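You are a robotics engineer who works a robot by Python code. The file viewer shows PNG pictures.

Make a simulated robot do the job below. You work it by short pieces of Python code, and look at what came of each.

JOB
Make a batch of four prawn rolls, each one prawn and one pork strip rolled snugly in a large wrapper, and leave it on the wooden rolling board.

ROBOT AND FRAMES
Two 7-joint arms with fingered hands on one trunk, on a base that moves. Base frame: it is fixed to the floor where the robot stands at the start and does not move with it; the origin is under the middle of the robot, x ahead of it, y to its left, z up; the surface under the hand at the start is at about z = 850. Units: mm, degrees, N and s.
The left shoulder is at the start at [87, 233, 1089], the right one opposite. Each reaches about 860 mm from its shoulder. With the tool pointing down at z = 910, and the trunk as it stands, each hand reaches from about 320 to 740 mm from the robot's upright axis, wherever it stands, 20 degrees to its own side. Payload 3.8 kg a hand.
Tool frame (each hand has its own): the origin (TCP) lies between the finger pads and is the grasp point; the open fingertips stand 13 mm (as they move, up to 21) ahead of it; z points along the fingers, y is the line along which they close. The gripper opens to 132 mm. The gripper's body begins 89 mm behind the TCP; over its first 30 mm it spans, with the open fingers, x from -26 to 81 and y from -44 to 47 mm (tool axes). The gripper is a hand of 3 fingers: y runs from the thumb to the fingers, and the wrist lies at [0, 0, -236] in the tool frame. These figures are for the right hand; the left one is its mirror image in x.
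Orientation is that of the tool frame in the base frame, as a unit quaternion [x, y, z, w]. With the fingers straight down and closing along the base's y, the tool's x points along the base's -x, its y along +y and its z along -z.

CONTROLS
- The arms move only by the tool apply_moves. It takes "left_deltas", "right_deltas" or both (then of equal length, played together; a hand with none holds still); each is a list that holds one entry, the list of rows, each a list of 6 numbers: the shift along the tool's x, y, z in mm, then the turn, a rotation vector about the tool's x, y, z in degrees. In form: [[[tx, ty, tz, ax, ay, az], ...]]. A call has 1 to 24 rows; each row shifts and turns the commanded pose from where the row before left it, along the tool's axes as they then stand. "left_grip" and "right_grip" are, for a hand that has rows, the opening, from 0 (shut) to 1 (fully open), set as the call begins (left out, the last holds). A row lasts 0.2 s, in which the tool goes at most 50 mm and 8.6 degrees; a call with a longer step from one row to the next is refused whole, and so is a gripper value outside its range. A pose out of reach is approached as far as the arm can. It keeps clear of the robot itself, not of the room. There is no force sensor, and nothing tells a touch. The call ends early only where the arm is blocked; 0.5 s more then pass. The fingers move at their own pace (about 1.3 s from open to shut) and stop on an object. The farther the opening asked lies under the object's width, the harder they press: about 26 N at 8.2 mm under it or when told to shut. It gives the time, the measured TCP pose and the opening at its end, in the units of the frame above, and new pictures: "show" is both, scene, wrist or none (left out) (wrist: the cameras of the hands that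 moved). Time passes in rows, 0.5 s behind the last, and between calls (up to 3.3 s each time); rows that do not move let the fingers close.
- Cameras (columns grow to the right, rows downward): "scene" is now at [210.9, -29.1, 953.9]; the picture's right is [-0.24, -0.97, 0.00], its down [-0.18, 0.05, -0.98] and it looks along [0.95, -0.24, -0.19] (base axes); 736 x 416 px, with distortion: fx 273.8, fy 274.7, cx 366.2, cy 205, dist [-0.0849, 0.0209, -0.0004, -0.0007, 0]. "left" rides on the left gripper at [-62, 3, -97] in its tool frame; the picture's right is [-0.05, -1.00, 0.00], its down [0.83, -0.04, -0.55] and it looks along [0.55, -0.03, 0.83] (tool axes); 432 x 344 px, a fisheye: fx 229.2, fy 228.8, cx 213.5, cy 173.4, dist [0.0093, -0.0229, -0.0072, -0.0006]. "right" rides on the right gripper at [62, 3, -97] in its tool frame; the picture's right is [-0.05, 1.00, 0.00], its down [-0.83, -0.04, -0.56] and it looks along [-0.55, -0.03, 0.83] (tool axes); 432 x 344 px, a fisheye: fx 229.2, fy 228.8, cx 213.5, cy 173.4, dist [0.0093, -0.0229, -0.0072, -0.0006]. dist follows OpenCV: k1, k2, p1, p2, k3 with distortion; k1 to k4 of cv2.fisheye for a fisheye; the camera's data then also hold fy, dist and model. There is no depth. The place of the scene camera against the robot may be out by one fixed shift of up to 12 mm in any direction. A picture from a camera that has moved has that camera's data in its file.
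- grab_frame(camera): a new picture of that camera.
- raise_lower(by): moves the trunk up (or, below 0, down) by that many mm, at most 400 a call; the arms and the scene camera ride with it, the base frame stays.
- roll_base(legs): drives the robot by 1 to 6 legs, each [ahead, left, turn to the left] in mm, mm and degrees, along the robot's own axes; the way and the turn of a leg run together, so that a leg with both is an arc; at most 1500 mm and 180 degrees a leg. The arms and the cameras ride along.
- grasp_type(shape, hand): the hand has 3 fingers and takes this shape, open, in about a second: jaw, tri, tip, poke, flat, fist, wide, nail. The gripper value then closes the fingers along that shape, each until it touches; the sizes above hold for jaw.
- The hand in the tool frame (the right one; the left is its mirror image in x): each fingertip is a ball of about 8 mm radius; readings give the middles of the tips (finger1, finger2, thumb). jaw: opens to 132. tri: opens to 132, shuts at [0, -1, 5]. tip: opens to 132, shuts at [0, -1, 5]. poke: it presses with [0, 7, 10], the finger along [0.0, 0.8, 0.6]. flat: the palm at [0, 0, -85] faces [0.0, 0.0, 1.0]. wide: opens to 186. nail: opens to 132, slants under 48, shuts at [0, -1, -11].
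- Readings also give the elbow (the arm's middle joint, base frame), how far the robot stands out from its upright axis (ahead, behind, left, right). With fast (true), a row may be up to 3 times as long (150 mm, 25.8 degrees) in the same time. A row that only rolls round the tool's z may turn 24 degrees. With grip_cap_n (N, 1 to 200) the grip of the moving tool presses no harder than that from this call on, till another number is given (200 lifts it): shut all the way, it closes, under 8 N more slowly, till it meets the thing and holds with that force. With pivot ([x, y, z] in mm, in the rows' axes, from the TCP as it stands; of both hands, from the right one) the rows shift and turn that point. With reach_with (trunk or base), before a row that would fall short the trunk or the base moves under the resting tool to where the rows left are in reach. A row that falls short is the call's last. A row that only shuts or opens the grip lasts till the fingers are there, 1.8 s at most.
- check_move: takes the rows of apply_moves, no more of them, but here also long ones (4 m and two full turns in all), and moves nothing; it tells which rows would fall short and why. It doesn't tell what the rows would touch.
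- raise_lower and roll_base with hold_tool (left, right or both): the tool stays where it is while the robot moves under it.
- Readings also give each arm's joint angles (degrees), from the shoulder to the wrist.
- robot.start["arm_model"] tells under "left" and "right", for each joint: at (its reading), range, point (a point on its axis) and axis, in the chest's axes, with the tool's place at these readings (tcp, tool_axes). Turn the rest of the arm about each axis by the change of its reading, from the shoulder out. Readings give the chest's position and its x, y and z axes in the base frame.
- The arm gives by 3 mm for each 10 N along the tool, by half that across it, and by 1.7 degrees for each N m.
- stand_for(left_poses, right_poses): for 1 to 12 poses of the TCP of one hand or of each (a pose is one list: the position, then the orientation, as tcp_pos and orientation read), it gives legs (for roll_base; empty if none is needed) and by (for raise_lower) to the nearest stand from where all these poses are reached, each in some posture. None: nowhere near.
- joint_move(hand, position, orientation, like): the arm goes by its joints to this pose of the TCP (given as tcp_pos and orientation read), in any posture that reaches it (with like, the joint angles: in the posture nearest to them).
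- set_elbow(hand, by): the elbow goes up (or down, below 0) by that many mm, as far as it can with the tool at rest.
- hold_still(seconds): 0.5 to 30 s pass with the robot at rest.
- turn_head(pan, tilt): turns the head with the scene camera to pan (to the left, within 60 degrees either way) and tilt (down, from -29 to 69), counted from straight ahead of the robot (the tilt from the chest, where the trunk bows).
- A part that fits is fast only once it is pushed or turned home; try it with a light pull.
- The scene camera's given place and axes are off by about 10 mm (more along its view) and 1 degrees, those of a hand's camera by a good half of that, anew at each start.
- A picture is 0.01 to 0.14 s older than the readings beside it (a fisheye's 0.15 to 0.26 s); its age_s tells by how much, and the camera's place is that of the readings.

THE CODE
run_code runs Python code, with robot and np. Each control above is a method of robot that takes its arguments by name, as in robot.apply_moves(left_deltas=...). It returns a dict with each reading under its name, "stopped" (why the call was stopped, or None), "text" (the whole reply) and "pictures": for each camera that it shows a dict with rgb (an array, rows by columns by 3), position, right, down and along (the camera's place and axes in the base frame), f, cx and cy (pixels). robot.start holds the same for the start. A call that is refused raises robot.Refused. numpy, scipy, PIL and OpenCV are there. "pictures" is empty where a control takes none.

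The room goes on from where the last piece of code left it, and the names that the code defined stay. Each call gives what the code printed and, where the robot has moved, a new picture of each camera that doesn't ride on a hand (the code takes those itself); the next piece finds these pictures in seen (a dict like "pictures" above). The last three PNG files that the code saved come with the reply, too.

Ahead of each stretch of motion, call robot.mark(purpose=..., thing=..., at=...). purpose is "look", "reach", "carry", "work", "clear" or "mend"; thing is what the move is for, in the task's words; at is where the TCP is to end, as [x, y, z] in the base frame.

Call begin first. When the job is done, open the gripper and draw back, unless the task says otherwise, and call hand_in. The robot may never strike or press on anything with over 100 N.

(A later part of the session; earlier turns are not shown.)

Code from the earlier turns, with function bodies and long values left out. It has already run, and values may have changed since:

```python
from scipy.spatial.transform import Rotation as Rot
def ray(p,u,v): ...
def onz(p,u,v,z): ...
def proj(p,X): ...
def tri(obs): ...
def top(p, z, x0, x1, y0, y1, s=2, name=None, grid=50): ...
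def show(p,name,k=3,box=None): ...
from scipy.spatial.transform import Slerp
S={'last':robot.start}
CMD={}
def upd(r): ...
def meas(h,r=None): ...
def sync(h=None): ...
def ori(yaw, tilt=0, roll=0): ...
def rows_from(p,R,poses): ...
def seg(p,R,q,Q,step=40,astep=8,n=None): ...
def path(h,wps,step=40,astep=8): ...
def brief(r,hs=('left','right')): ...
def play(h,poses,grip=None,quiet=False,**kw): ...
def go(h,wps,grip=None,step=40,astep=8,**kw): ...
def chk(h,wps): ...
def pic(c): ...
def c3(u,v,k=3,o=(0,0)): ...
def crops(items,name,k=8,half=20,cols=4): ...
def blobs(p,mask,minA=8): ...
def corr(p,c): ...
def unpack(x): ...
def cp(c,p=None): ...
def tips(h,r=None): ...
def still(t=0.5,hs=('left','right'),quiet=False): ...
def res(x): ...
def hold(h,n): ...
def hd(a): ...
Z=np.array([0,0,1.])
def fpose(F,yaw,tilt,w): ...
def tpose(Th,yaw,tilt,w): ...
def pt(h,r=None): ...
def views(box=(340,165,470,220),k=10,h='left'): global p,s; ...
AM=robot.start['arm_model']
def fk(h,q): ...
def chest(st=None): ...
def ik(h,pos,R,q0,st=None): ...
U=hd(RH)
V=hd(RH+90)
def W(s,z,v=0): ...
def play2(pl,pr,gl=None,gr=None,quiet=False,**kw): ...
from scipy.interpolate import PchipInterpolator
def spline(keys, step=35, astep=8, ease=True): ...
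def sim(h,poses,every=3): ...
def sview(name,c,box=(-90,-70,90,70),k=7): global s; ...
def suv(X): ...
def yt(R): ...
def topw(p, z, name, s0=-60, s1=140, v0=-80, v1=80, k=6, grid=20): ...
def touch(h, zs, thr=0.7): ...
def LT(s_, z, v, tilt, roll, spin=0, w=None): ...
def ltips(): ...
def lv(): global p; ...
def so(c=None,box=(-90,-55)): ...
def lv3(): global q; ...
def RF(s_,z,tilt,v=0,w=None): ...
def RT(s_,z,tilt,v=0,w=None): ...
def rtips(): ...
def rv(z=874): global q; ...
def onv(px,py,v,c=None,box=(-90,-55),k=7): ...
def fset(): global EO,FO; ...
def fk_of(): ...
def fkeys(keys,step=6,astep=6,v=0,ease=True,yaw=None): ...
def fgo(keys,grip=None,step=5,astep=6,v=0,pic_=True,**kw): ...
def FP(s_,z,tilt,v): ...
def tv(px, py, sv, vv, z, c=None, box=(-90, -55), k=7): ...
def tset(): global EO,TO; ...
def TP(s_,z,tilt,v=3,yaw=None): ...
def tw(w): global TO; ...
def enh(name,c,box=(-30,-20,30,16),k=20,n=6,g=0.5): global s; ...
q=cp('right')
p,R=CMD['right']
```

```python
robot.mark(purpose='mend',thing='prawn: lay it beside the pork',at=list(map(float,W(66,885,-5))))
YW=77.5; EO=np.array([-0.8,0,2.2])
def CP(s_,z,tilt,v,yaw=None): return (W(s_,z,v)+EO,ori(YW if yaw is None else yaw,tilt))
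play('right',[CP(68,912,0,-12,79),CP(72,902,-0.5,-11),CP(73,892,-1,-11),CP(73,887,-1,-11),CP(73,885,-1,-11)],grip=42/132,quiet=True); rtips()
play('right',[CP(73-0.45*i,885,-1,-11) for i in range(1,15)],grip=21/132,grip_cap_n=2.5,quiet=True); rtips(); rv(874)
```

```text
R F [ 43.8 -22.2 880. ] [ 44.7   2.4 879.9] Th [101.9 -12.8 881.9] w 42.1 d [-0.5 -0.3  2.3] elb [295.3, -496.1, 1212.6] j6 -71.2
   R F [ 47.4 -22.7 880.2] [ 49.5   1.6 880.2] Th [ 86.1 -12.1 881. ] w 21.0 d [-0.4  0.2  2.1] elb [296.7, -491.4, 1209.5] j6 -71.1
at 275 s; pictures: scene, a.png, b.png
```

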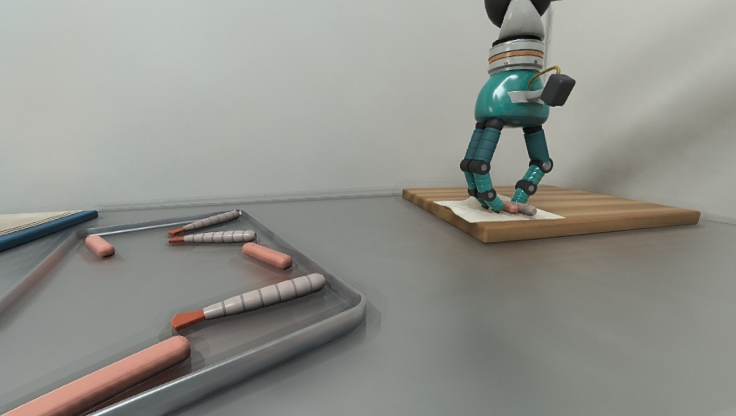

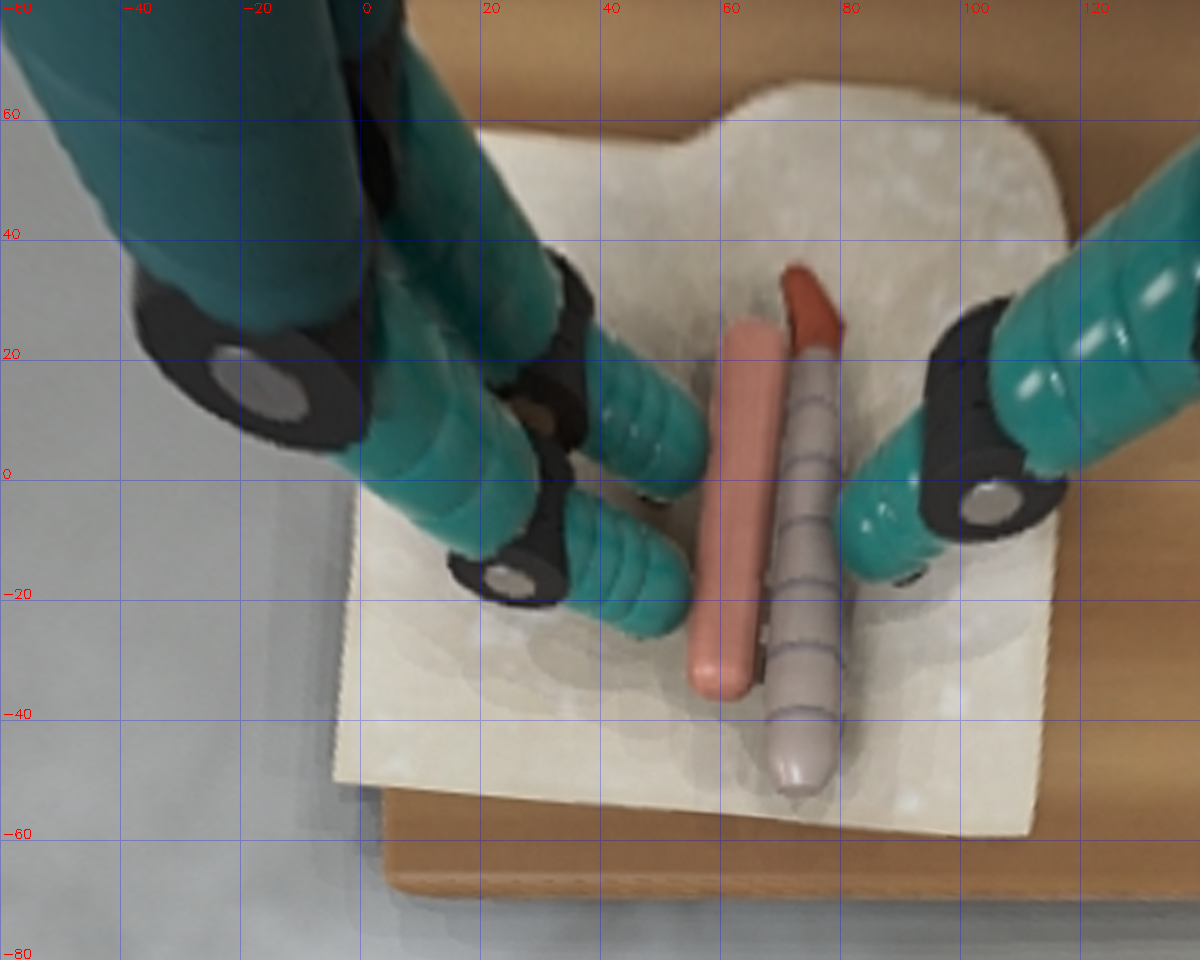

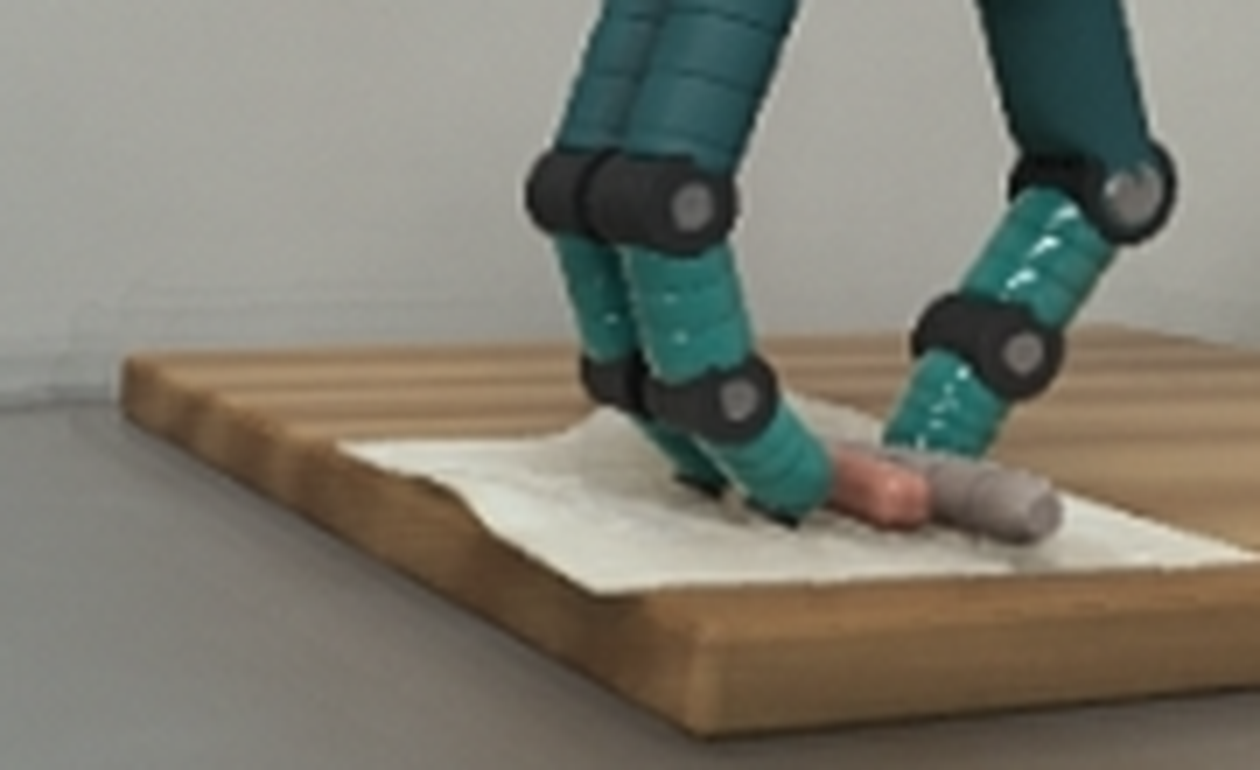

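```python
import inspect
import linecache
rv(); show(q,'c.png',3)
print(S['last']['text'][:3000])
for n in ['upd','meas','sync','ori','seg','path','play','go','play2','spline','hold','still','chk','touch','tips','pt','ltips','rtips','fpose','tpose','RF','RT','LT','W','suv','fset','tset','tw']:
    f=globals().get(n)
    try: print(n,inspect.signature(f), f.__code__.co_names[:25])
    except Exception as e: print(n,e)
```

```text
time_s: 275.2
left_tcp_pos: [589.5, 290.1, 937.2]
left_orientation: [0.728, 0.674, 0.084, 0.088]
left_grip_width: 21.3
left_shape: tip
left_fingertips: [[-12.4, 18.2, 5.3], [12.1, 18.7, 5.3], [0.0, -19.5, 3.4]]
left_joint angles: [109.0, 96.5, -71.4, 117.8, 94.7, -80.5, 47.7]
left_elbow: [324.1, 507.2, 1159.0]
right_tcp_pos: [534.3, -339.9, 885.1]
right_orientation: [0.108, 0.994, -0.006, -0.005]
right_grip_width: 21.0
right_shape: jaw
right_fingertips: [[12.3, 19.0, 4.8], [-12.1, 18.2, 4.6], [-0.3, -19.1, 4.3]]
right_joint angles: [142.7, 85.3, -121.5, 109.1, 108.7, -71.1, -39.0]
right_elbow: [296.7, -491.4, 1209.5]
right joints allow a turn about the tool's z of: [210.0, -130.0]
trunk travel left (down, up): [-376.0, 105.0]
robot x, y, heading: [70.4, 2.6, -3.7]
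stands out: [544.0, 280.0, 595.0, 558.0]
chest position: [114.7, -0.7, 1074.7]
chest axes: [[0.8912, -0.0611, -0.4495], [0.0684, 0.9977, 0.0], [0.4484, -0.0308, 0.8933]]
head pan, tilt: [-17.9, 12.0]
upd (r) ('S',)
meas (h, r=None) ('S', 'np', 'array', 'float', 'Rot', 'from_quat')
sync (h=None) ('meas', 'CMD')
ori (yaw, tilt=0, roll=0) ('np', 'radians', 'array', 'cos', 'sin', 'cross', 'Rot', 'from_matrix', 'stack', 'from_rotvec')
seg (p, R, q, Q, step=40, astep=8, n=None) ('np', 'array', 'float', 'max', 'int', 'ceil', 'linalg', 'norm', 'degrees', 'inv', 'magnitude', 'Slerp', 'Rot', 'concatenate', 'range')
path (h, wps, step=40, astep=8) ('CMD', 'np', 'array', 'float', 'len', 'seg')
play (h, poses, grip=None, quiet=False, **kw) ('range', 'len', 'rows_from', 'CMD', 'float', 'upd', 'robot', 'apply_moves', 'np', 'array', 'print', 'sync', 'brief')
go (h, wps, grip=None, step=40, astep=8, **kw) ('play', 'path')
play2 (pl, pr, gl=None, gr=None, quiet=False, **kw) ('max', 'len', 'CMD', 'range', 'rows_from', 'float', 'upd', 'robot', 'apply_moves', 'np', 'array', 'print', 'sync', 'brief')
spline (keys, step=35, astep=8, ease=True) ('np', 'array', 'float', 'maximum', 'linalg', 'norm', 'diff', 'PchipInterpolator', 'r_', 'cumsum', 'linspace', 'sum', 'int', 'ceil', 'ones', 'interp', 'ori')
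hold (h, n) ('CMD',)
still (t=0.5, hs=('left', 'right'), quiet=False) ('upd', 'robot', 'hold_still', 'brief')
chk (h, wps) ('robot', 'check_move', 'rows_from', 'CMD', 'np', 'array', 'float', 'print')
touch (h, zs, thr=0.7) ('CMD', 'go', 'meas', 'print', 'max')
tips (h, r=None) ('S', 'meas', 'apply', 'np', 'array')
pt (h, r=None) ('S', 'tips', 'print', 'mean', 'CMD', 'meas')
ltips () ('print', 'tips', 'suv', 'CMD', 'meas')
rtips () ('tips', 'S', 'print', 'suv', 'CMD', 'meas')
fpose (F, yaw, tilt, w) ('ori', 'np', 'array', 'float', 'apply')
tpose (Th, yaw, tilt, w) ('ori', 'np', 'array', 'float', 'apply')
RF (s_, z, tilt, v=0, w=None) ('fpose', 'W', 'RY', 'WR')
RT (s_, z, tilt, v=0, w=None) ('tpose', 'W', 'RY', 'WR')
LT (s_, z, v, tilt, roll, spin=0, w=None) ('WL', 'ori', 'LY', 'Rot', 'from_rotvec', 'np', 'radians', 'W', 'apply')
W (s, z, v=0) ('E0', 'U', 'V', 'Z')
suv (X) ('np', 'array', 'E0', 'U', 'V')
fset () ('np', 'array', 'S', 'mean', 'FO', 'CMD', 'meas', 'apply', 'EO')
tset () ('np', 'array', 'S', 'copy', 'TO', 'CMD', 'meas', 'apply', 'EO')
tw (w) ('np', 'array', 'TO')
at 275 s; pictures: a.png, b.png, c.png
```

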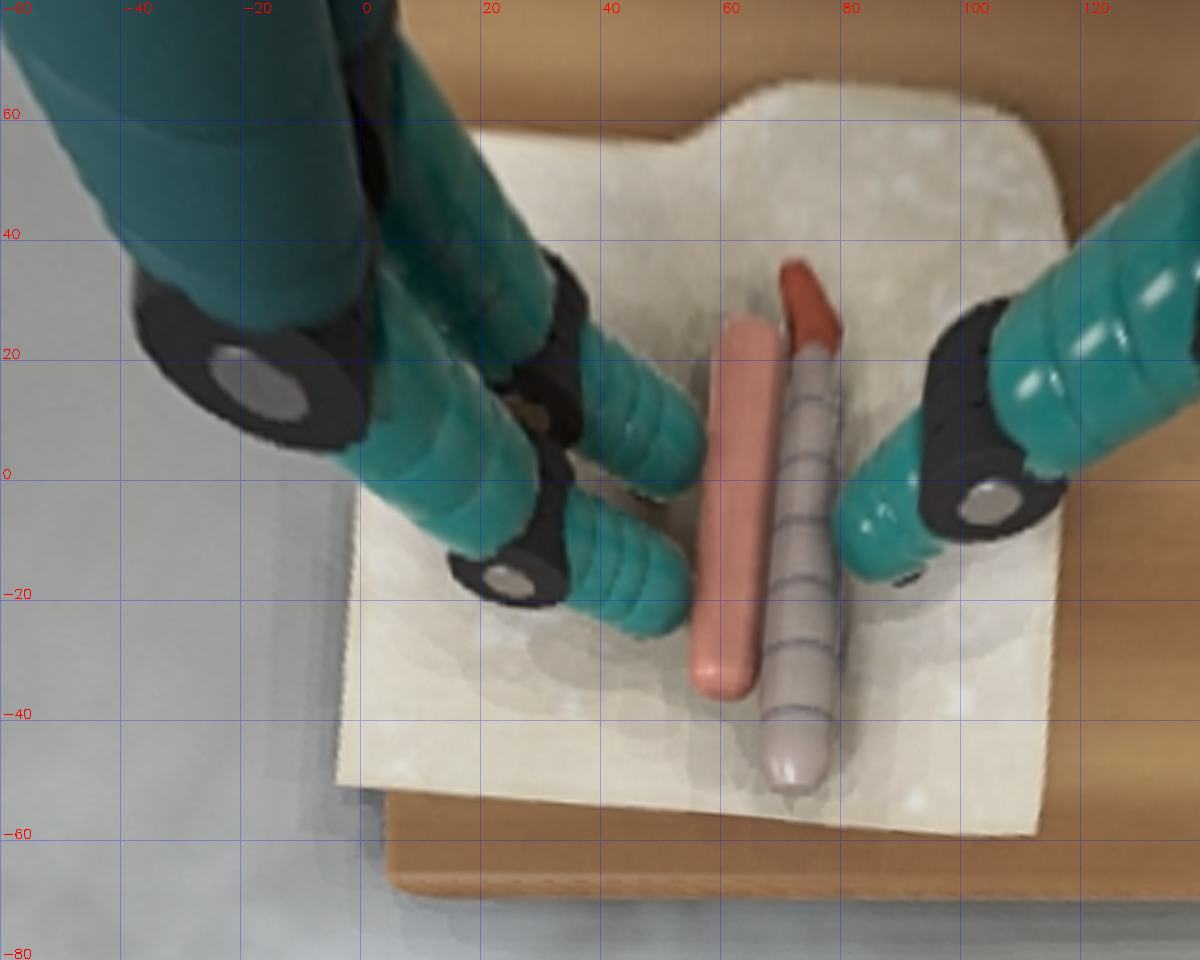

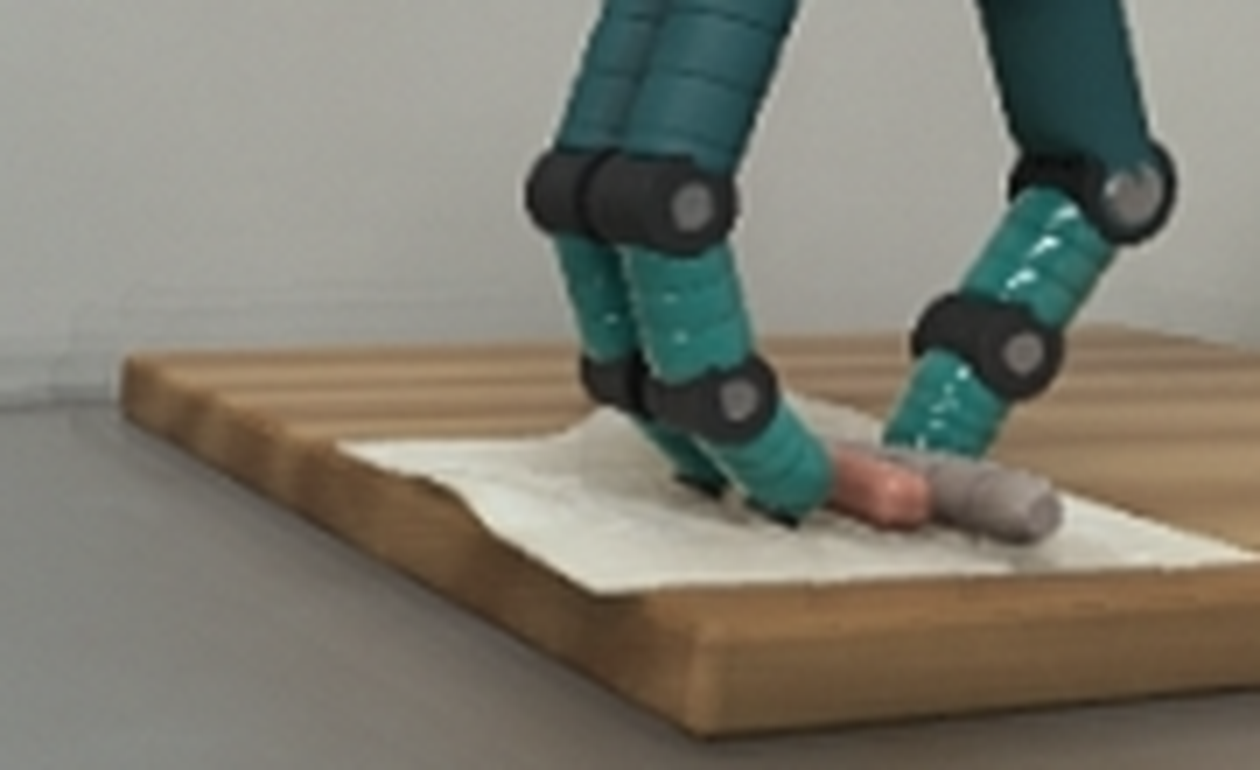

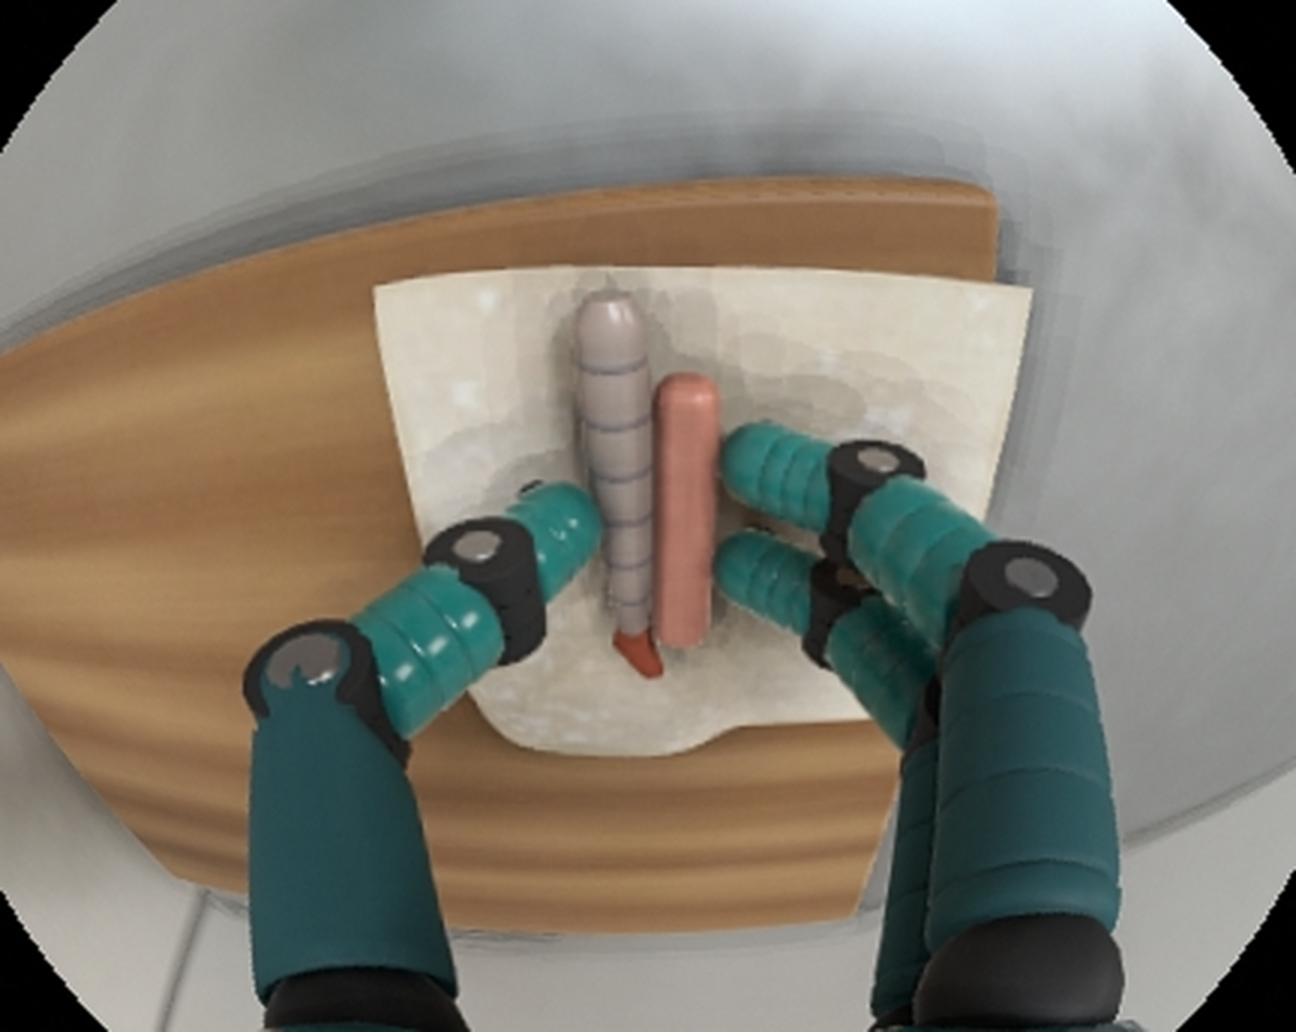

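```python
print(np.array(AM['left']['range']).round(0).tolist()); print(np.array(AM['right']['range']).round(0).tolist())
ql=np.array(S['last']['left_joint angles']); qr=np.array(S['last']['right_joint angles'])
rng=np.random.default_rng(0)
def sols(h,pos,R,n=14):
    rg=np.array(AM[h]['range']); out=[]
    for i in range(n):
        q0=(ql if h=='left' else qr) if i==0 else rng.uniform(rg[:,0],rg[:,1])
        q_,e,el=ik(h,pos,R,q0)
        if e<2 or i==0: out.append((i,q_.round(0).tolist(),round(e,1),el.round(0).tolist()))
    return out
for nm,(pos,R) in {'L80 scoop':fpose(W(-22,860.5),80.5,-35,42),'L80 pin':fpose(W(35,890),80.5,-48,15),'L80 far':fpose(W(80,893),80.5,-48,15),
                   'LT scoop':LT(-22,860.5,0,8,-50,12,80),'LT pin':LT(35,890,0,8,-60,12,80)}.items():
    print(nm,np.round(pos))
    for r_ in sols('left',pos,R,8)[:4]: print('   ',r_)
for nm,(pos,R) in {'Rg 0':(W(105,884),ori(170.5)),'Rg +20':(W(70,884),ori(170.5,0,20)),'Rg -20':(W(70,884),ori(170.5,0,-20))}.items():
    print(nm,np.round(pos),'z axis along U',R.apply([0,0,1])@U,'x along U',R.apply([1,0,0])@U)
    for r_ in sols('right',pos,R,6)[:3]: print('   ',r_)
```

```text
[[-66.0, 170.0], [-23.0, 147.0], [-147.0, 147.0], [2.0, 144.0], [-164.0, 164.0], [-115.0, 115.0], [-172.0, 172.0]]
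[[-66.0, 170.0], [-23.0, 147.0], [-147.0, 147.0], [2.0, 144.0], [-164.0, 164.0], [-115.0, 115.0], [-172.0, 172.0]]
L80 scoop [ 557. -275.  881.]
    (0, [117.0, 19.0, -76.0, 68.0, 104.0, -57.0, 154.0], np.float64(0.0), [490.0, 144.0, 1080.0])
    (1, [152.0, 7.0, -139.0, 68.0, 25.0, 37.0, -78.0], np.float64(0.1), [416.0, 59.0, 1226.0])
    (2, [89.0, -22.0, 6.0, 67.0, -160.0, 105.0, -50.0], np.float64(0.1), [371.0, 18.0, 931.0])
    (5, [95.0, 2.0, -32.0, 67.0, -119.0, 87.0, -30.0], np.float64(0.0), [448.0, 101.0, 958.0])
L80 pin [ 550. -317.  905.]
    (0, [115.0, 18.0, -75.0, 67.0, 110.0, -45.0, 149.0], np.float64(0.0), [489.0, 141.0, 1069.0])
    (4, [120.0, 19.0, -82.0, 68.0, -61.0, 41.0, -34.0], np.float64(0.1), [488.0, 140.0, 1092.0])
    (5, [120.0, 19.0, -82.0, 68.0, -61.0, 41.0, -34.0], np.float64(0.1), [488.0, 140.0, 1092.0])
    (7, [90.0, -10.0, -14.0, 66.0, 49.0, -86.0, 142.0], np.float64(0.0), [409.0, 62.0, 928.0])
L80 far [ 542. -361.  908.]
    (0, [117.0, 9.0, -73.0, 56.0, 110.0, -47.0, 147.0], np.float64(0.0), [471.0, 93.0, 1067.0])
    (3, [95.0, -18.0, -6.0, 55.0, 41.0, -84.0, 137.0], np.float64(0.0), [389.0, 21.0, 954.0])
    (5, [117.0, 9.0, -72.0, 56.0, 109.0, -48.0, 147.0], np.float64(0.0), [471.0, 93.0, 1065.0])
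    (6, [130.0, 10.0, -97.0, 57.0, -35.0, 36.0, -46.0], np.float64(0.0), [464.0, 84.0, 1128.0])
LT scoop [ 607. -260.  875.]
    (0, [104.0, 25.0, -67.0, 74.0, 95.0, -44.0, 49.0], np.float64(0.0), [494.0, 200.0, 1020.0])
    (4, [86.0, 8.0, -29.0, 74.0, 62.0, -72.0, 43.0], np.float64(0.1), [444.0, 149.0, 914.0])
LT pin [ 598. -314.  904.]
    (0, [103.0, 19.0, -64.0, 69.0, 98.0, -38.0, 45.0], np.float64(0.0), [487.0, 168.0, 1008.0])
    (2, [131.0, 20.0, -112.0, 69.0, -163.0, -18.0, -15.0], np.float64(0.1), [482.0, 137.0, 1146.0])
    (5, [94.0, 12.0, -45.0, 69.0, 80.0, -51.0, 45.0], np.float64(0.0), [466.0, 151.0, 955.0])
    (7, [107.0, 21.0, -71.0, 69.0, 107.0, -32.0, 43.0], np.float64(0.1), [492.0, 170.0, 1031.0])
Rg 0 [ 539. -379.  884.] z axis along U 0.0 x along U 1.0000000000000002
    (0, [138.0, 90.0, -117.0, 106.0, 107.0, -73.0, -138.0], np.float64(0.0), [281.0, -509.0, 1197.0])
    (1, [158.0, 14.0, 145.0, 105.0, 55.0, 55.0, -53.0], np.float64(0.0), [399.0, -167.0, 1278.0])
    (2, [92.0, 89.0, -59.0, 106.0, 97.0, -90.0, -135.0], np.float64(0.1), [281.0, -530.0, 1116.0])
Rg +20 [ 545. -345.  884.] z axis along U 0.3420201433256688 x along U 0.9396926207859085
    (0, [141.0, 73.0, -120.0, 107.0, 100.0, -82.0, -120.0], np.float64(0.0), [351.0, -447.0, 1221.0])
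    (1, [100.0, -22.0, 65.0, 107.0, 93.0, 105.0, -53.0], np.float64(0.0), [391.0, -63.0, 963.0])
    (2, [149.0, 69.0, -132.0, 107.0, -76.0, 75.0, 58.0], np.float64(0.0), [352.0, -427.0, 1249.0])
Rg -20 [ 545. -345.  884.] z axis along U -0.3420201433256688 x along U 0.9396926207859085
    (0, [130.0, 95.0, -111.0, 104.0, 123.0, -64.0, -151.0], np.float64(0.1), [259.0, -525.0, 1178.0])
    (1, [-12.0, 146.0, 10.0, 96.0, -15.0, 50.0, 0.0], np.float64(0.1), [281.0, -435.0, 1268.0])
    (2, [57.0, 60.0, 3.0, 102.0, -95.0, 114.0, 42.0], np.float64(0.0), [294.0, -496.0, 940.0])
at 275 s; pictures: none, as the robot has not moved
```

```python
p0,R0=CMD['right']
Uw=np.array([np.cos(np.radians(-104)),np.sin(np.radians(-104)),0]); Vw=np.array([np.cos(np.radians(-14)),np.sin(np.radians(-14)),0])
tgt=p0-24*Uw+8*Vw+1.2*Z
robot.mark(purpose='mend',thing='prawn and pork strip',at=tgt.round(0).tolist())
go('right',[(p0+1.2*Z-1*Uw,R0),(tgt,R0)],step=5)
still(0.5,quiet=True); rtips(); rv()
```

```text
t=276.9 stopped=None
 right: [ 546.5 -318.1  885. ] cmd-meas [ 1.  -0.2  3.4] dR 0.6 w=21.0 J=[141.6, 81.1, -119.8, 107.3, 109.9, -70.6, -36.9] elb=[318.0, -477.8, 1218.6]
   R F [ 24.9 -14.3 880.3] [ 25.2  10.5 880.1] Th [ 63.9  -3.5 880.6] w 21.1 d [ 1.  -0.1  3.3] elb [318.0, -477.8, 1218.6] j6 -70.5
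at 277 s; pictures: scene, a.png, b.png
```

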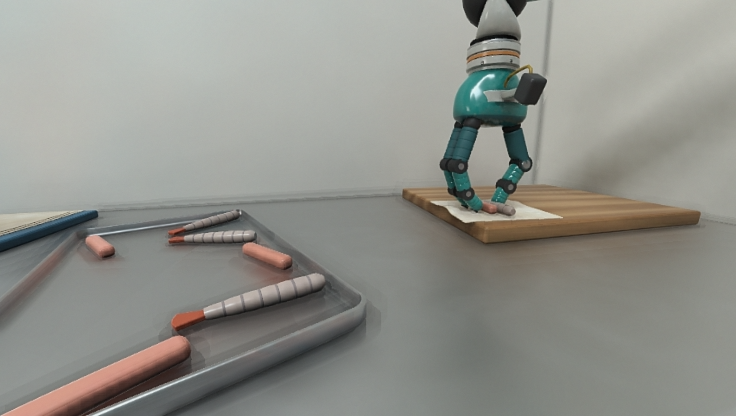

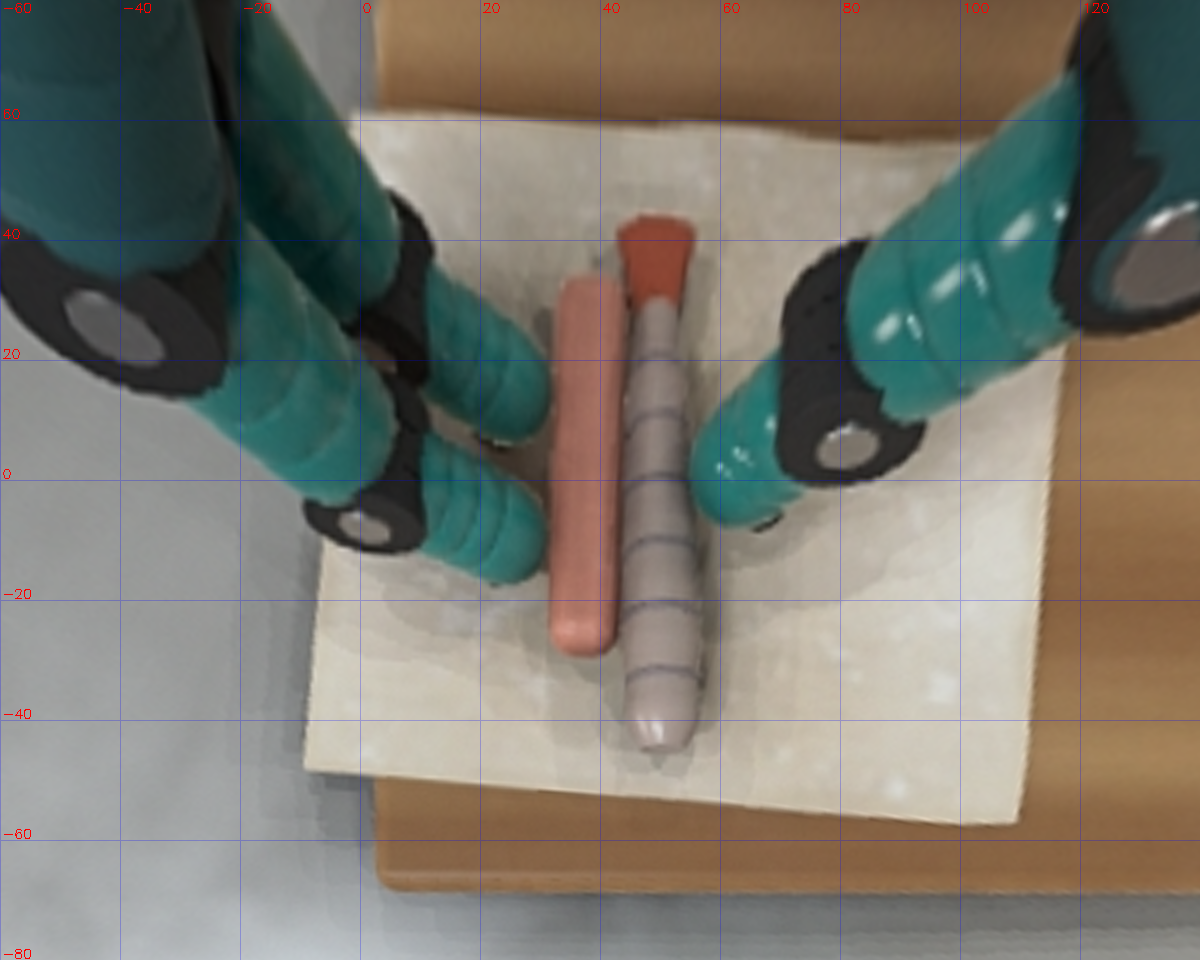

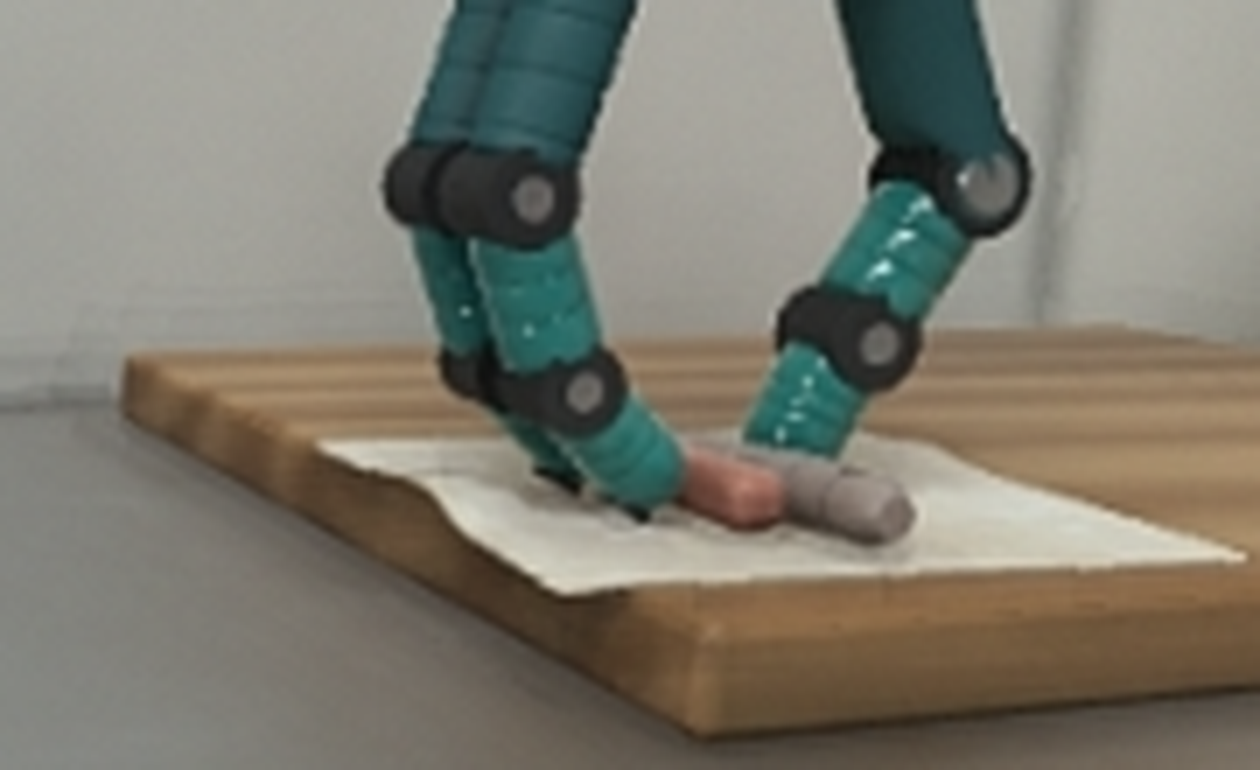

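```python
p0,R0=CMD['right']
Rz=lambda a: Rot.from_rotvec([0,0,np.radians(a)])
p1=p0-4*U+1.5*V; p2=p1-2.0*Z; p3=p2-5*U-1*V; p4=p3+2.8*Z
robot.mark(purpose='mend',thing='wrapper',at=p4.round(0).tolist())
poses=seg(p0,R0,p1,Rz(-4.5)*R0,n=2)+[(p2,Rz(-4.5)*R0)]*2+seg(p2,Rz(-4.5)*R0,p3,R0,n=2)+[(p3,R0),(p4,R0)]
play('right',poses)
still(0.5,quiet=True); rtips(); rv()
```

```text
t=279.5 stopped=None
 right: [ 550.8 -309.8  886.2] cmd-meas [-1.3  0.3  3. ] dR 0.3 w=20.0 J=[141.1, 80.1, -118.8, 107.3, 109.6, -70.3, -35.6] elb=[320.5, -474.9, 1212.6]
   R F [ 15.5 -10.9 880.7] [ 16.2  13.4 880.3] Th [ 54.1  -0.9 882.3] w 20.8 d [-1.4  0.5  3. ] elb [320.5, -474.9, 1212.6] j6 -70.3
at 280 s; pictures: scene, a.png, b.png
```

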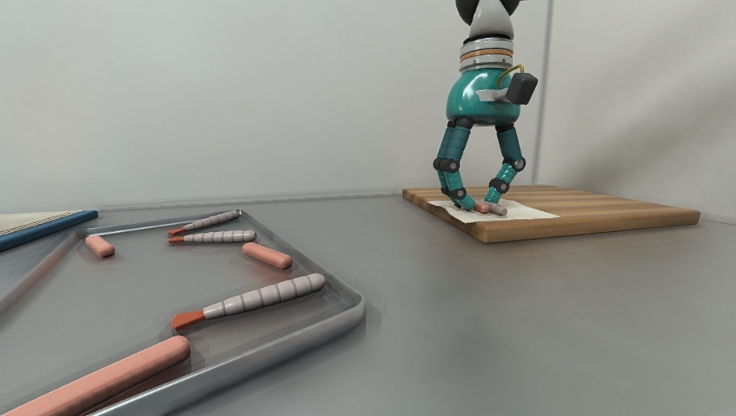

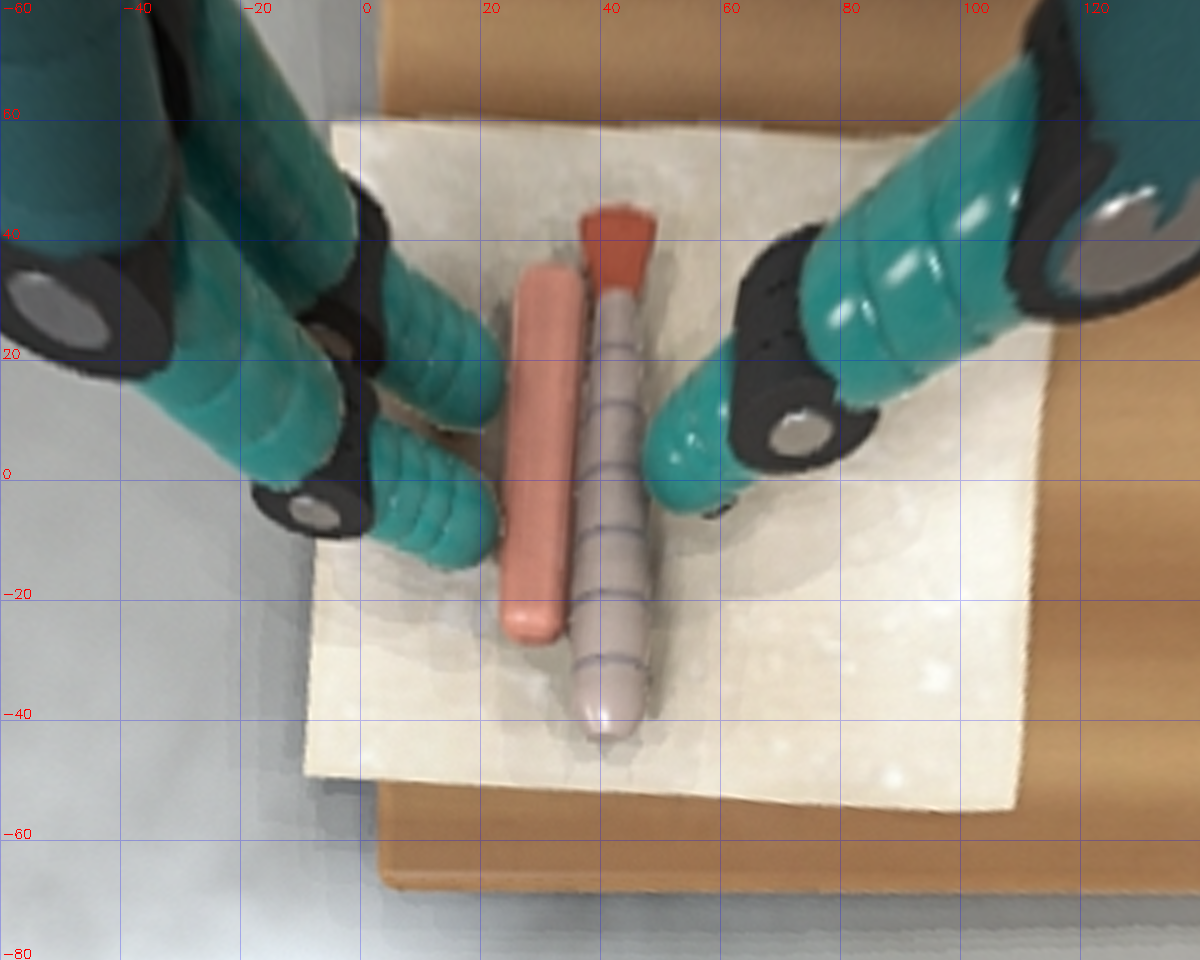

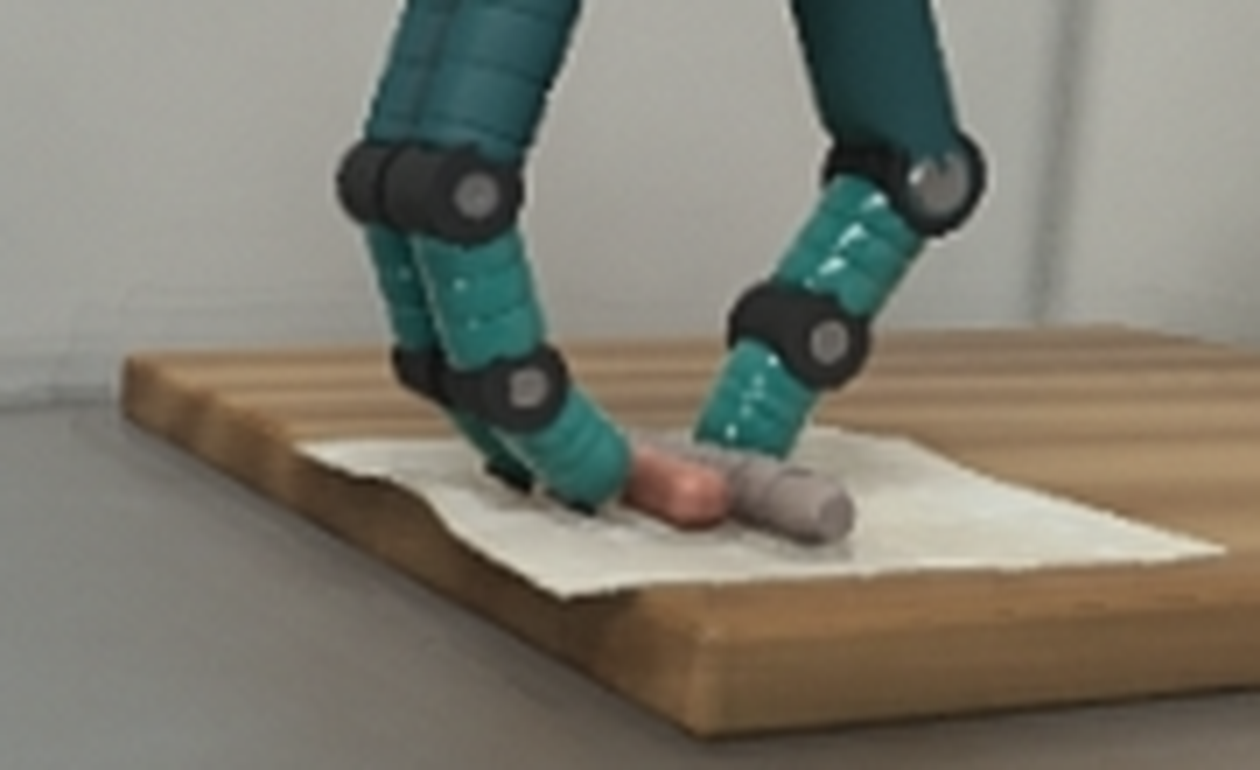

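```python
ERR={'left':np.zeros(3),'right':np.array([0,0,2.5])}
OFF={'left':None,'right':None}
def nomtips(h,w):
    hh=(w+17.6)/2; sg=1 if h=='right' else -1
    return np.array([[12.2*sg,hh-0.4,4.8],[-12.2*sg,hh-0.4,4.8],[0,-hh-0.4,4.2]])
def learn(h,off=True):
    ERR[h]=CMD[h][0]-meas(h)[0]
    if off: OFF[h]=np.array(S['last'][h+'_fingertips'],float)
def triad(d,z):
    d=d/np.linalg.norm(d); e=z-d*(z@d); e/=np.linalg.norm(e); return np.stack([d,e,np.cross(d,e)],1)
def GP(s_,z,v=3,lean=5,yaw=0,slope=0):
    # right hand: middle of thumb and rear finger at W(s,z,v); lean>0: hand leans to -s; slope>0: far contact higher
    o=OFF['right']; a,b=o[1],o[2]
    d=Rz(yaw).apply(-V*np.cos(np.radians(slope))-Z*np.sin(np.radians(slope))); zz=-Z*np.cos(np.radians(lean))+U*np.sin(np.radians(lean))
    R=Rot.from_matrix(triad(d,zz)@triad(a-b,np.array([0,0,1.])).T)
    return (W(s_,z,v)+ERR['right']-R.apply((a+b)/2),R)
def LP(s_,z,v=3,roll=-50,tilt=8,spin=12):
    R=LT(0,0,0,tilt,roll,spin,80)[1]
    return (W(s_,z,v)+ERR['left']-R.apply(OFF['left'][2]),R)
def tipsof(h,P): return np.array([suv(x) for x in P[0]-ERR[h]+P[1].apply(OFF[h])]).round(1).tolist()
def kpath(fn,keys,step=5,astep=6,ease=True,npos=3,n=None):
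    K=np.array(keys,float)
    def dist(Q): 
        D=np.diff(Q,axis=0); return np.maximum(np.linalg.norm(D[:,:npos],axis=1)/step,(np.abs(D[:,npos:]).max(1)/astep if Q.shape[1]>npos else 0))
    d=dist(K); f=PchipInterpolator(np.r_[0,np.cumsum(d+1e-6)],K); T_=np.linspace(0,np.sum(d+1e-6),600); L=np.r_[0,np.cumsum(dist(f(T_))+1e-9)]
    if n is not None: ww=np.ones(n)
    elif ease and L[-1]>2.5: ww=np.ones(int(np.ceil(L[-1]+1))); ww[0]=ww[-1]=0.5
    else: ww=np.ones(max(1,int(np.ceil(L[-1]-1e-3))))
    return [fn(*k) for k in f(np.interp(np.cumsum(ww)/ww.sum()*L[-1],L,T_))]
OFF['left']=nomtips('left',80); OFF['right']=nomtips('right',38)
print('right tips order',S['last']['right_fingertips'])
print('G',tipsof('right',GP(107,886)), 'L',tipsof('left',LP(-22,860.5)), tipsof('left',LP(28,890,roll=-58)))
def rpath(keys,n):
    # keys: list of (pos,Rot); smooth path with n rows
    P=np.array([k[0] for k in keys]); Rs=Rot.concatenate([k[1] for k in keys])
    d=np.array([max(np.linalg.norm(P[i+1]-P[i])/40,np.degrees((Rs[i].inv()*Rs[i+1]).magnitude())/7.5,0.6) for i in range(len(P)-1)]); t=np.r_[0,np.cumsum(d)]
    f=PchipInterpolator(t,P); sl=Slerp(t,Rs)
    if n is None: n=int(np.ceil(t[-1]*1.05+1))
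    ww=np.ones(n); ww[0]=ww[-1]=0.5; tt=np.minimum(np.cumsum(ww)/ww.sum()*t[-1],t[-1])
    return [(f(x),sl(x)) for x in tt]
pl0=CMD['left']; pr0=CMD['right']
Lend=LP(-32,878); Rend=GP(107,888)
keysL=[pl0,(np.array([595,200,985.]),ori(-6,12,-10)),(np.array([605,-100,975.]),LP(0,0,roll=-38)[1]),(Lend[0]-25*U+28*Z,Lend[1]),Lend]
PL=rpath(keysL,None)
sl=Slerp([0,1],Rot.concatenate([pr0[1],Rend[1]]))
keysR=[pr0,(pr0[0]+14*Z,pr0[1]),(W(70,915,0),sl(0.4)),(Rend[0]+14*Z,sl(0.9)),Rend]
PR=rpath(keysR,len(PL)); print(len(PL))
sim('left',PL); sim('right',PR)
print(max(np.linalg.norm(PL[i+1][0]-PL[i][0]) for i in range(len(PL)-1)),max(np.degrees((PR[i][1].inv()*PR[i+1][1]).magnitude()) for i in range(len(PR)-1)))
```

```text
right tips order [[12.0, 18.7, 5.3], [-12.3, 19.3, 5.7], [0.0, -19.3, 4.1]]
G [[130.7, -20.2, 888.0], [107.0, -25.5, 886.0], [107.0, 31.5, 886.0]] L [[-10.7, 95.1, 893.1], [-26.6, 100.1, 875.3], [-22.0, 3.0, 860.5]] [[34.6, 95.1, 923.9], [21.4, 100.1, 904.0], [28.0, 3.0, 890.0]]
17
0 [591. 275. 947.] [110.  95. -70. 117.  97. -81.  48.] 0.0 [ 331.  504. 1160.]
3 [596. 178. 985.] [115.  85. -67. 112. 105. -81.  51.] 0.0 [ 379.  470. 1161.]
6 [599.  70. 983.] [115.  73. -66. 108. 106. -73.  55.] 0.0 [ 428.  424. 1148.]
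9 [602. -41. 979.] [114.  59. -66. 101. 105. -65.  56.] 0.0 [ 470.  360. 1127.]
12 [ 609. -147.  964.] [112.  44. -66.  90. 103. -56.  54.] 0.0 [ 496.  290. 1096.]
15 [ 614. -239.  908.] [107.  30. -68.  77.  99. -45.  49.] 0.0 [ 499.  220. 1044.]
16 [ 612. -251.  893.] [106.  28. -68.  76.  98. -44.  49.] 0.0 [ 498.  209. 1037.]
0 [ 549. -310.  901.] [ 143.   81. -118.  107.  110.  -73.  -36.] 0.0 [ 318. -475. 1221.]
3 [ 548. -321.  912.] [ 143.   82. -117.  106.  111.  -76.  -57.] 0.0 [ 313. -480. 1219.]
6 [ 545. -343.  915.] [ 142.   84. -115.  105.  110.  -78.  -80.] 0.0 [ 303. -489. 1214.]
9 [ 544. -363.  914.] [ 140.   86. -115.  104.  109.  -80. -103.] 0.0 [ 296. -496. 1209.]
12 [ 542. -383.  912.] [ 139.   88. -114.  104.  107.  -81. -126.] 0.0 [ 289. -502. 1204.]
15 [ 542. -387.  901.] [ 137.   88. -114.  104.  105.  -80. -146.] 0.0 [ 289. -504. 1199.]
16 [ 542. -387.  895.] [ 137.   88. -114.  105.  105.  -79. -149.] 0.0 [ 290. -504. 1198.]
38.57239945805658 6.869177538191116
at 280 s; pictures: none, as the robot has not moved
```

```python
robot.mark(purpose='reach',thing='wrapper',at=Lend[0].round(0).tolist())
play2(PL,PR,0.606,38/132)
still(0.5,quiet=True)
learn('left'); learn('right')
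def st():
    for h in ('left','right'):
        print(h[0].upper(),np.array([suv(x) for x in tips(h)]).round(1).tolist(),'w',S['last'][h+'_grip_width'],'d',(CMD[h][0]-meas(h)[0]).round(1),'elb',S['last'][h+'_elbow'])
def look(c=(45,885),box=(-60,-36,60,30),k=10):
    global p,q
    p=cp('left'); q=cp('right'); show(p,'a.png',3); sview('b.png',W(*c),box,k); show(q,'c.png',3)
st(); look()
```

```text
t=283.8 stopped=None
 left: [ 608.9 -252.5  892.6] cmd-meas [2.6 1.8 0.2] dR 0.2 w=79.3 J=[106.8, 27.3, -69.0, 75.4, 98.3, -43.7, 49.4] elb=[496.1, 207.6, 1039.0]
 right: [ 543.5 -386.4  892.8] cmd-meas [-1.6 -1.1  2.7] dR 0.5 w=38.0 J=[135.2, 88.0, -112.4, 103.9, 104.8, -79.1, -149.2] elb=[290.9, -501.2, 1194.0]
L [[-18.5, 92.3, 909.7], [-33.6, 97.8, 891.4], [-31.0, 1.0, 878.0]] w 79.3 d [2.4 1.5 0.3] elb [496.1, 207.6, 1039.0]
R [[129.2, -18.7, 889.6], [106.4, -24.1, 887.4], [106.0, 32.3, 887.8]] w 38.0 d [-1.5 -0.8  2.9] elb [290.9, -501.2, 1194.0]
at 284 s; pictures: scene, a.png, b.png, c.png
```

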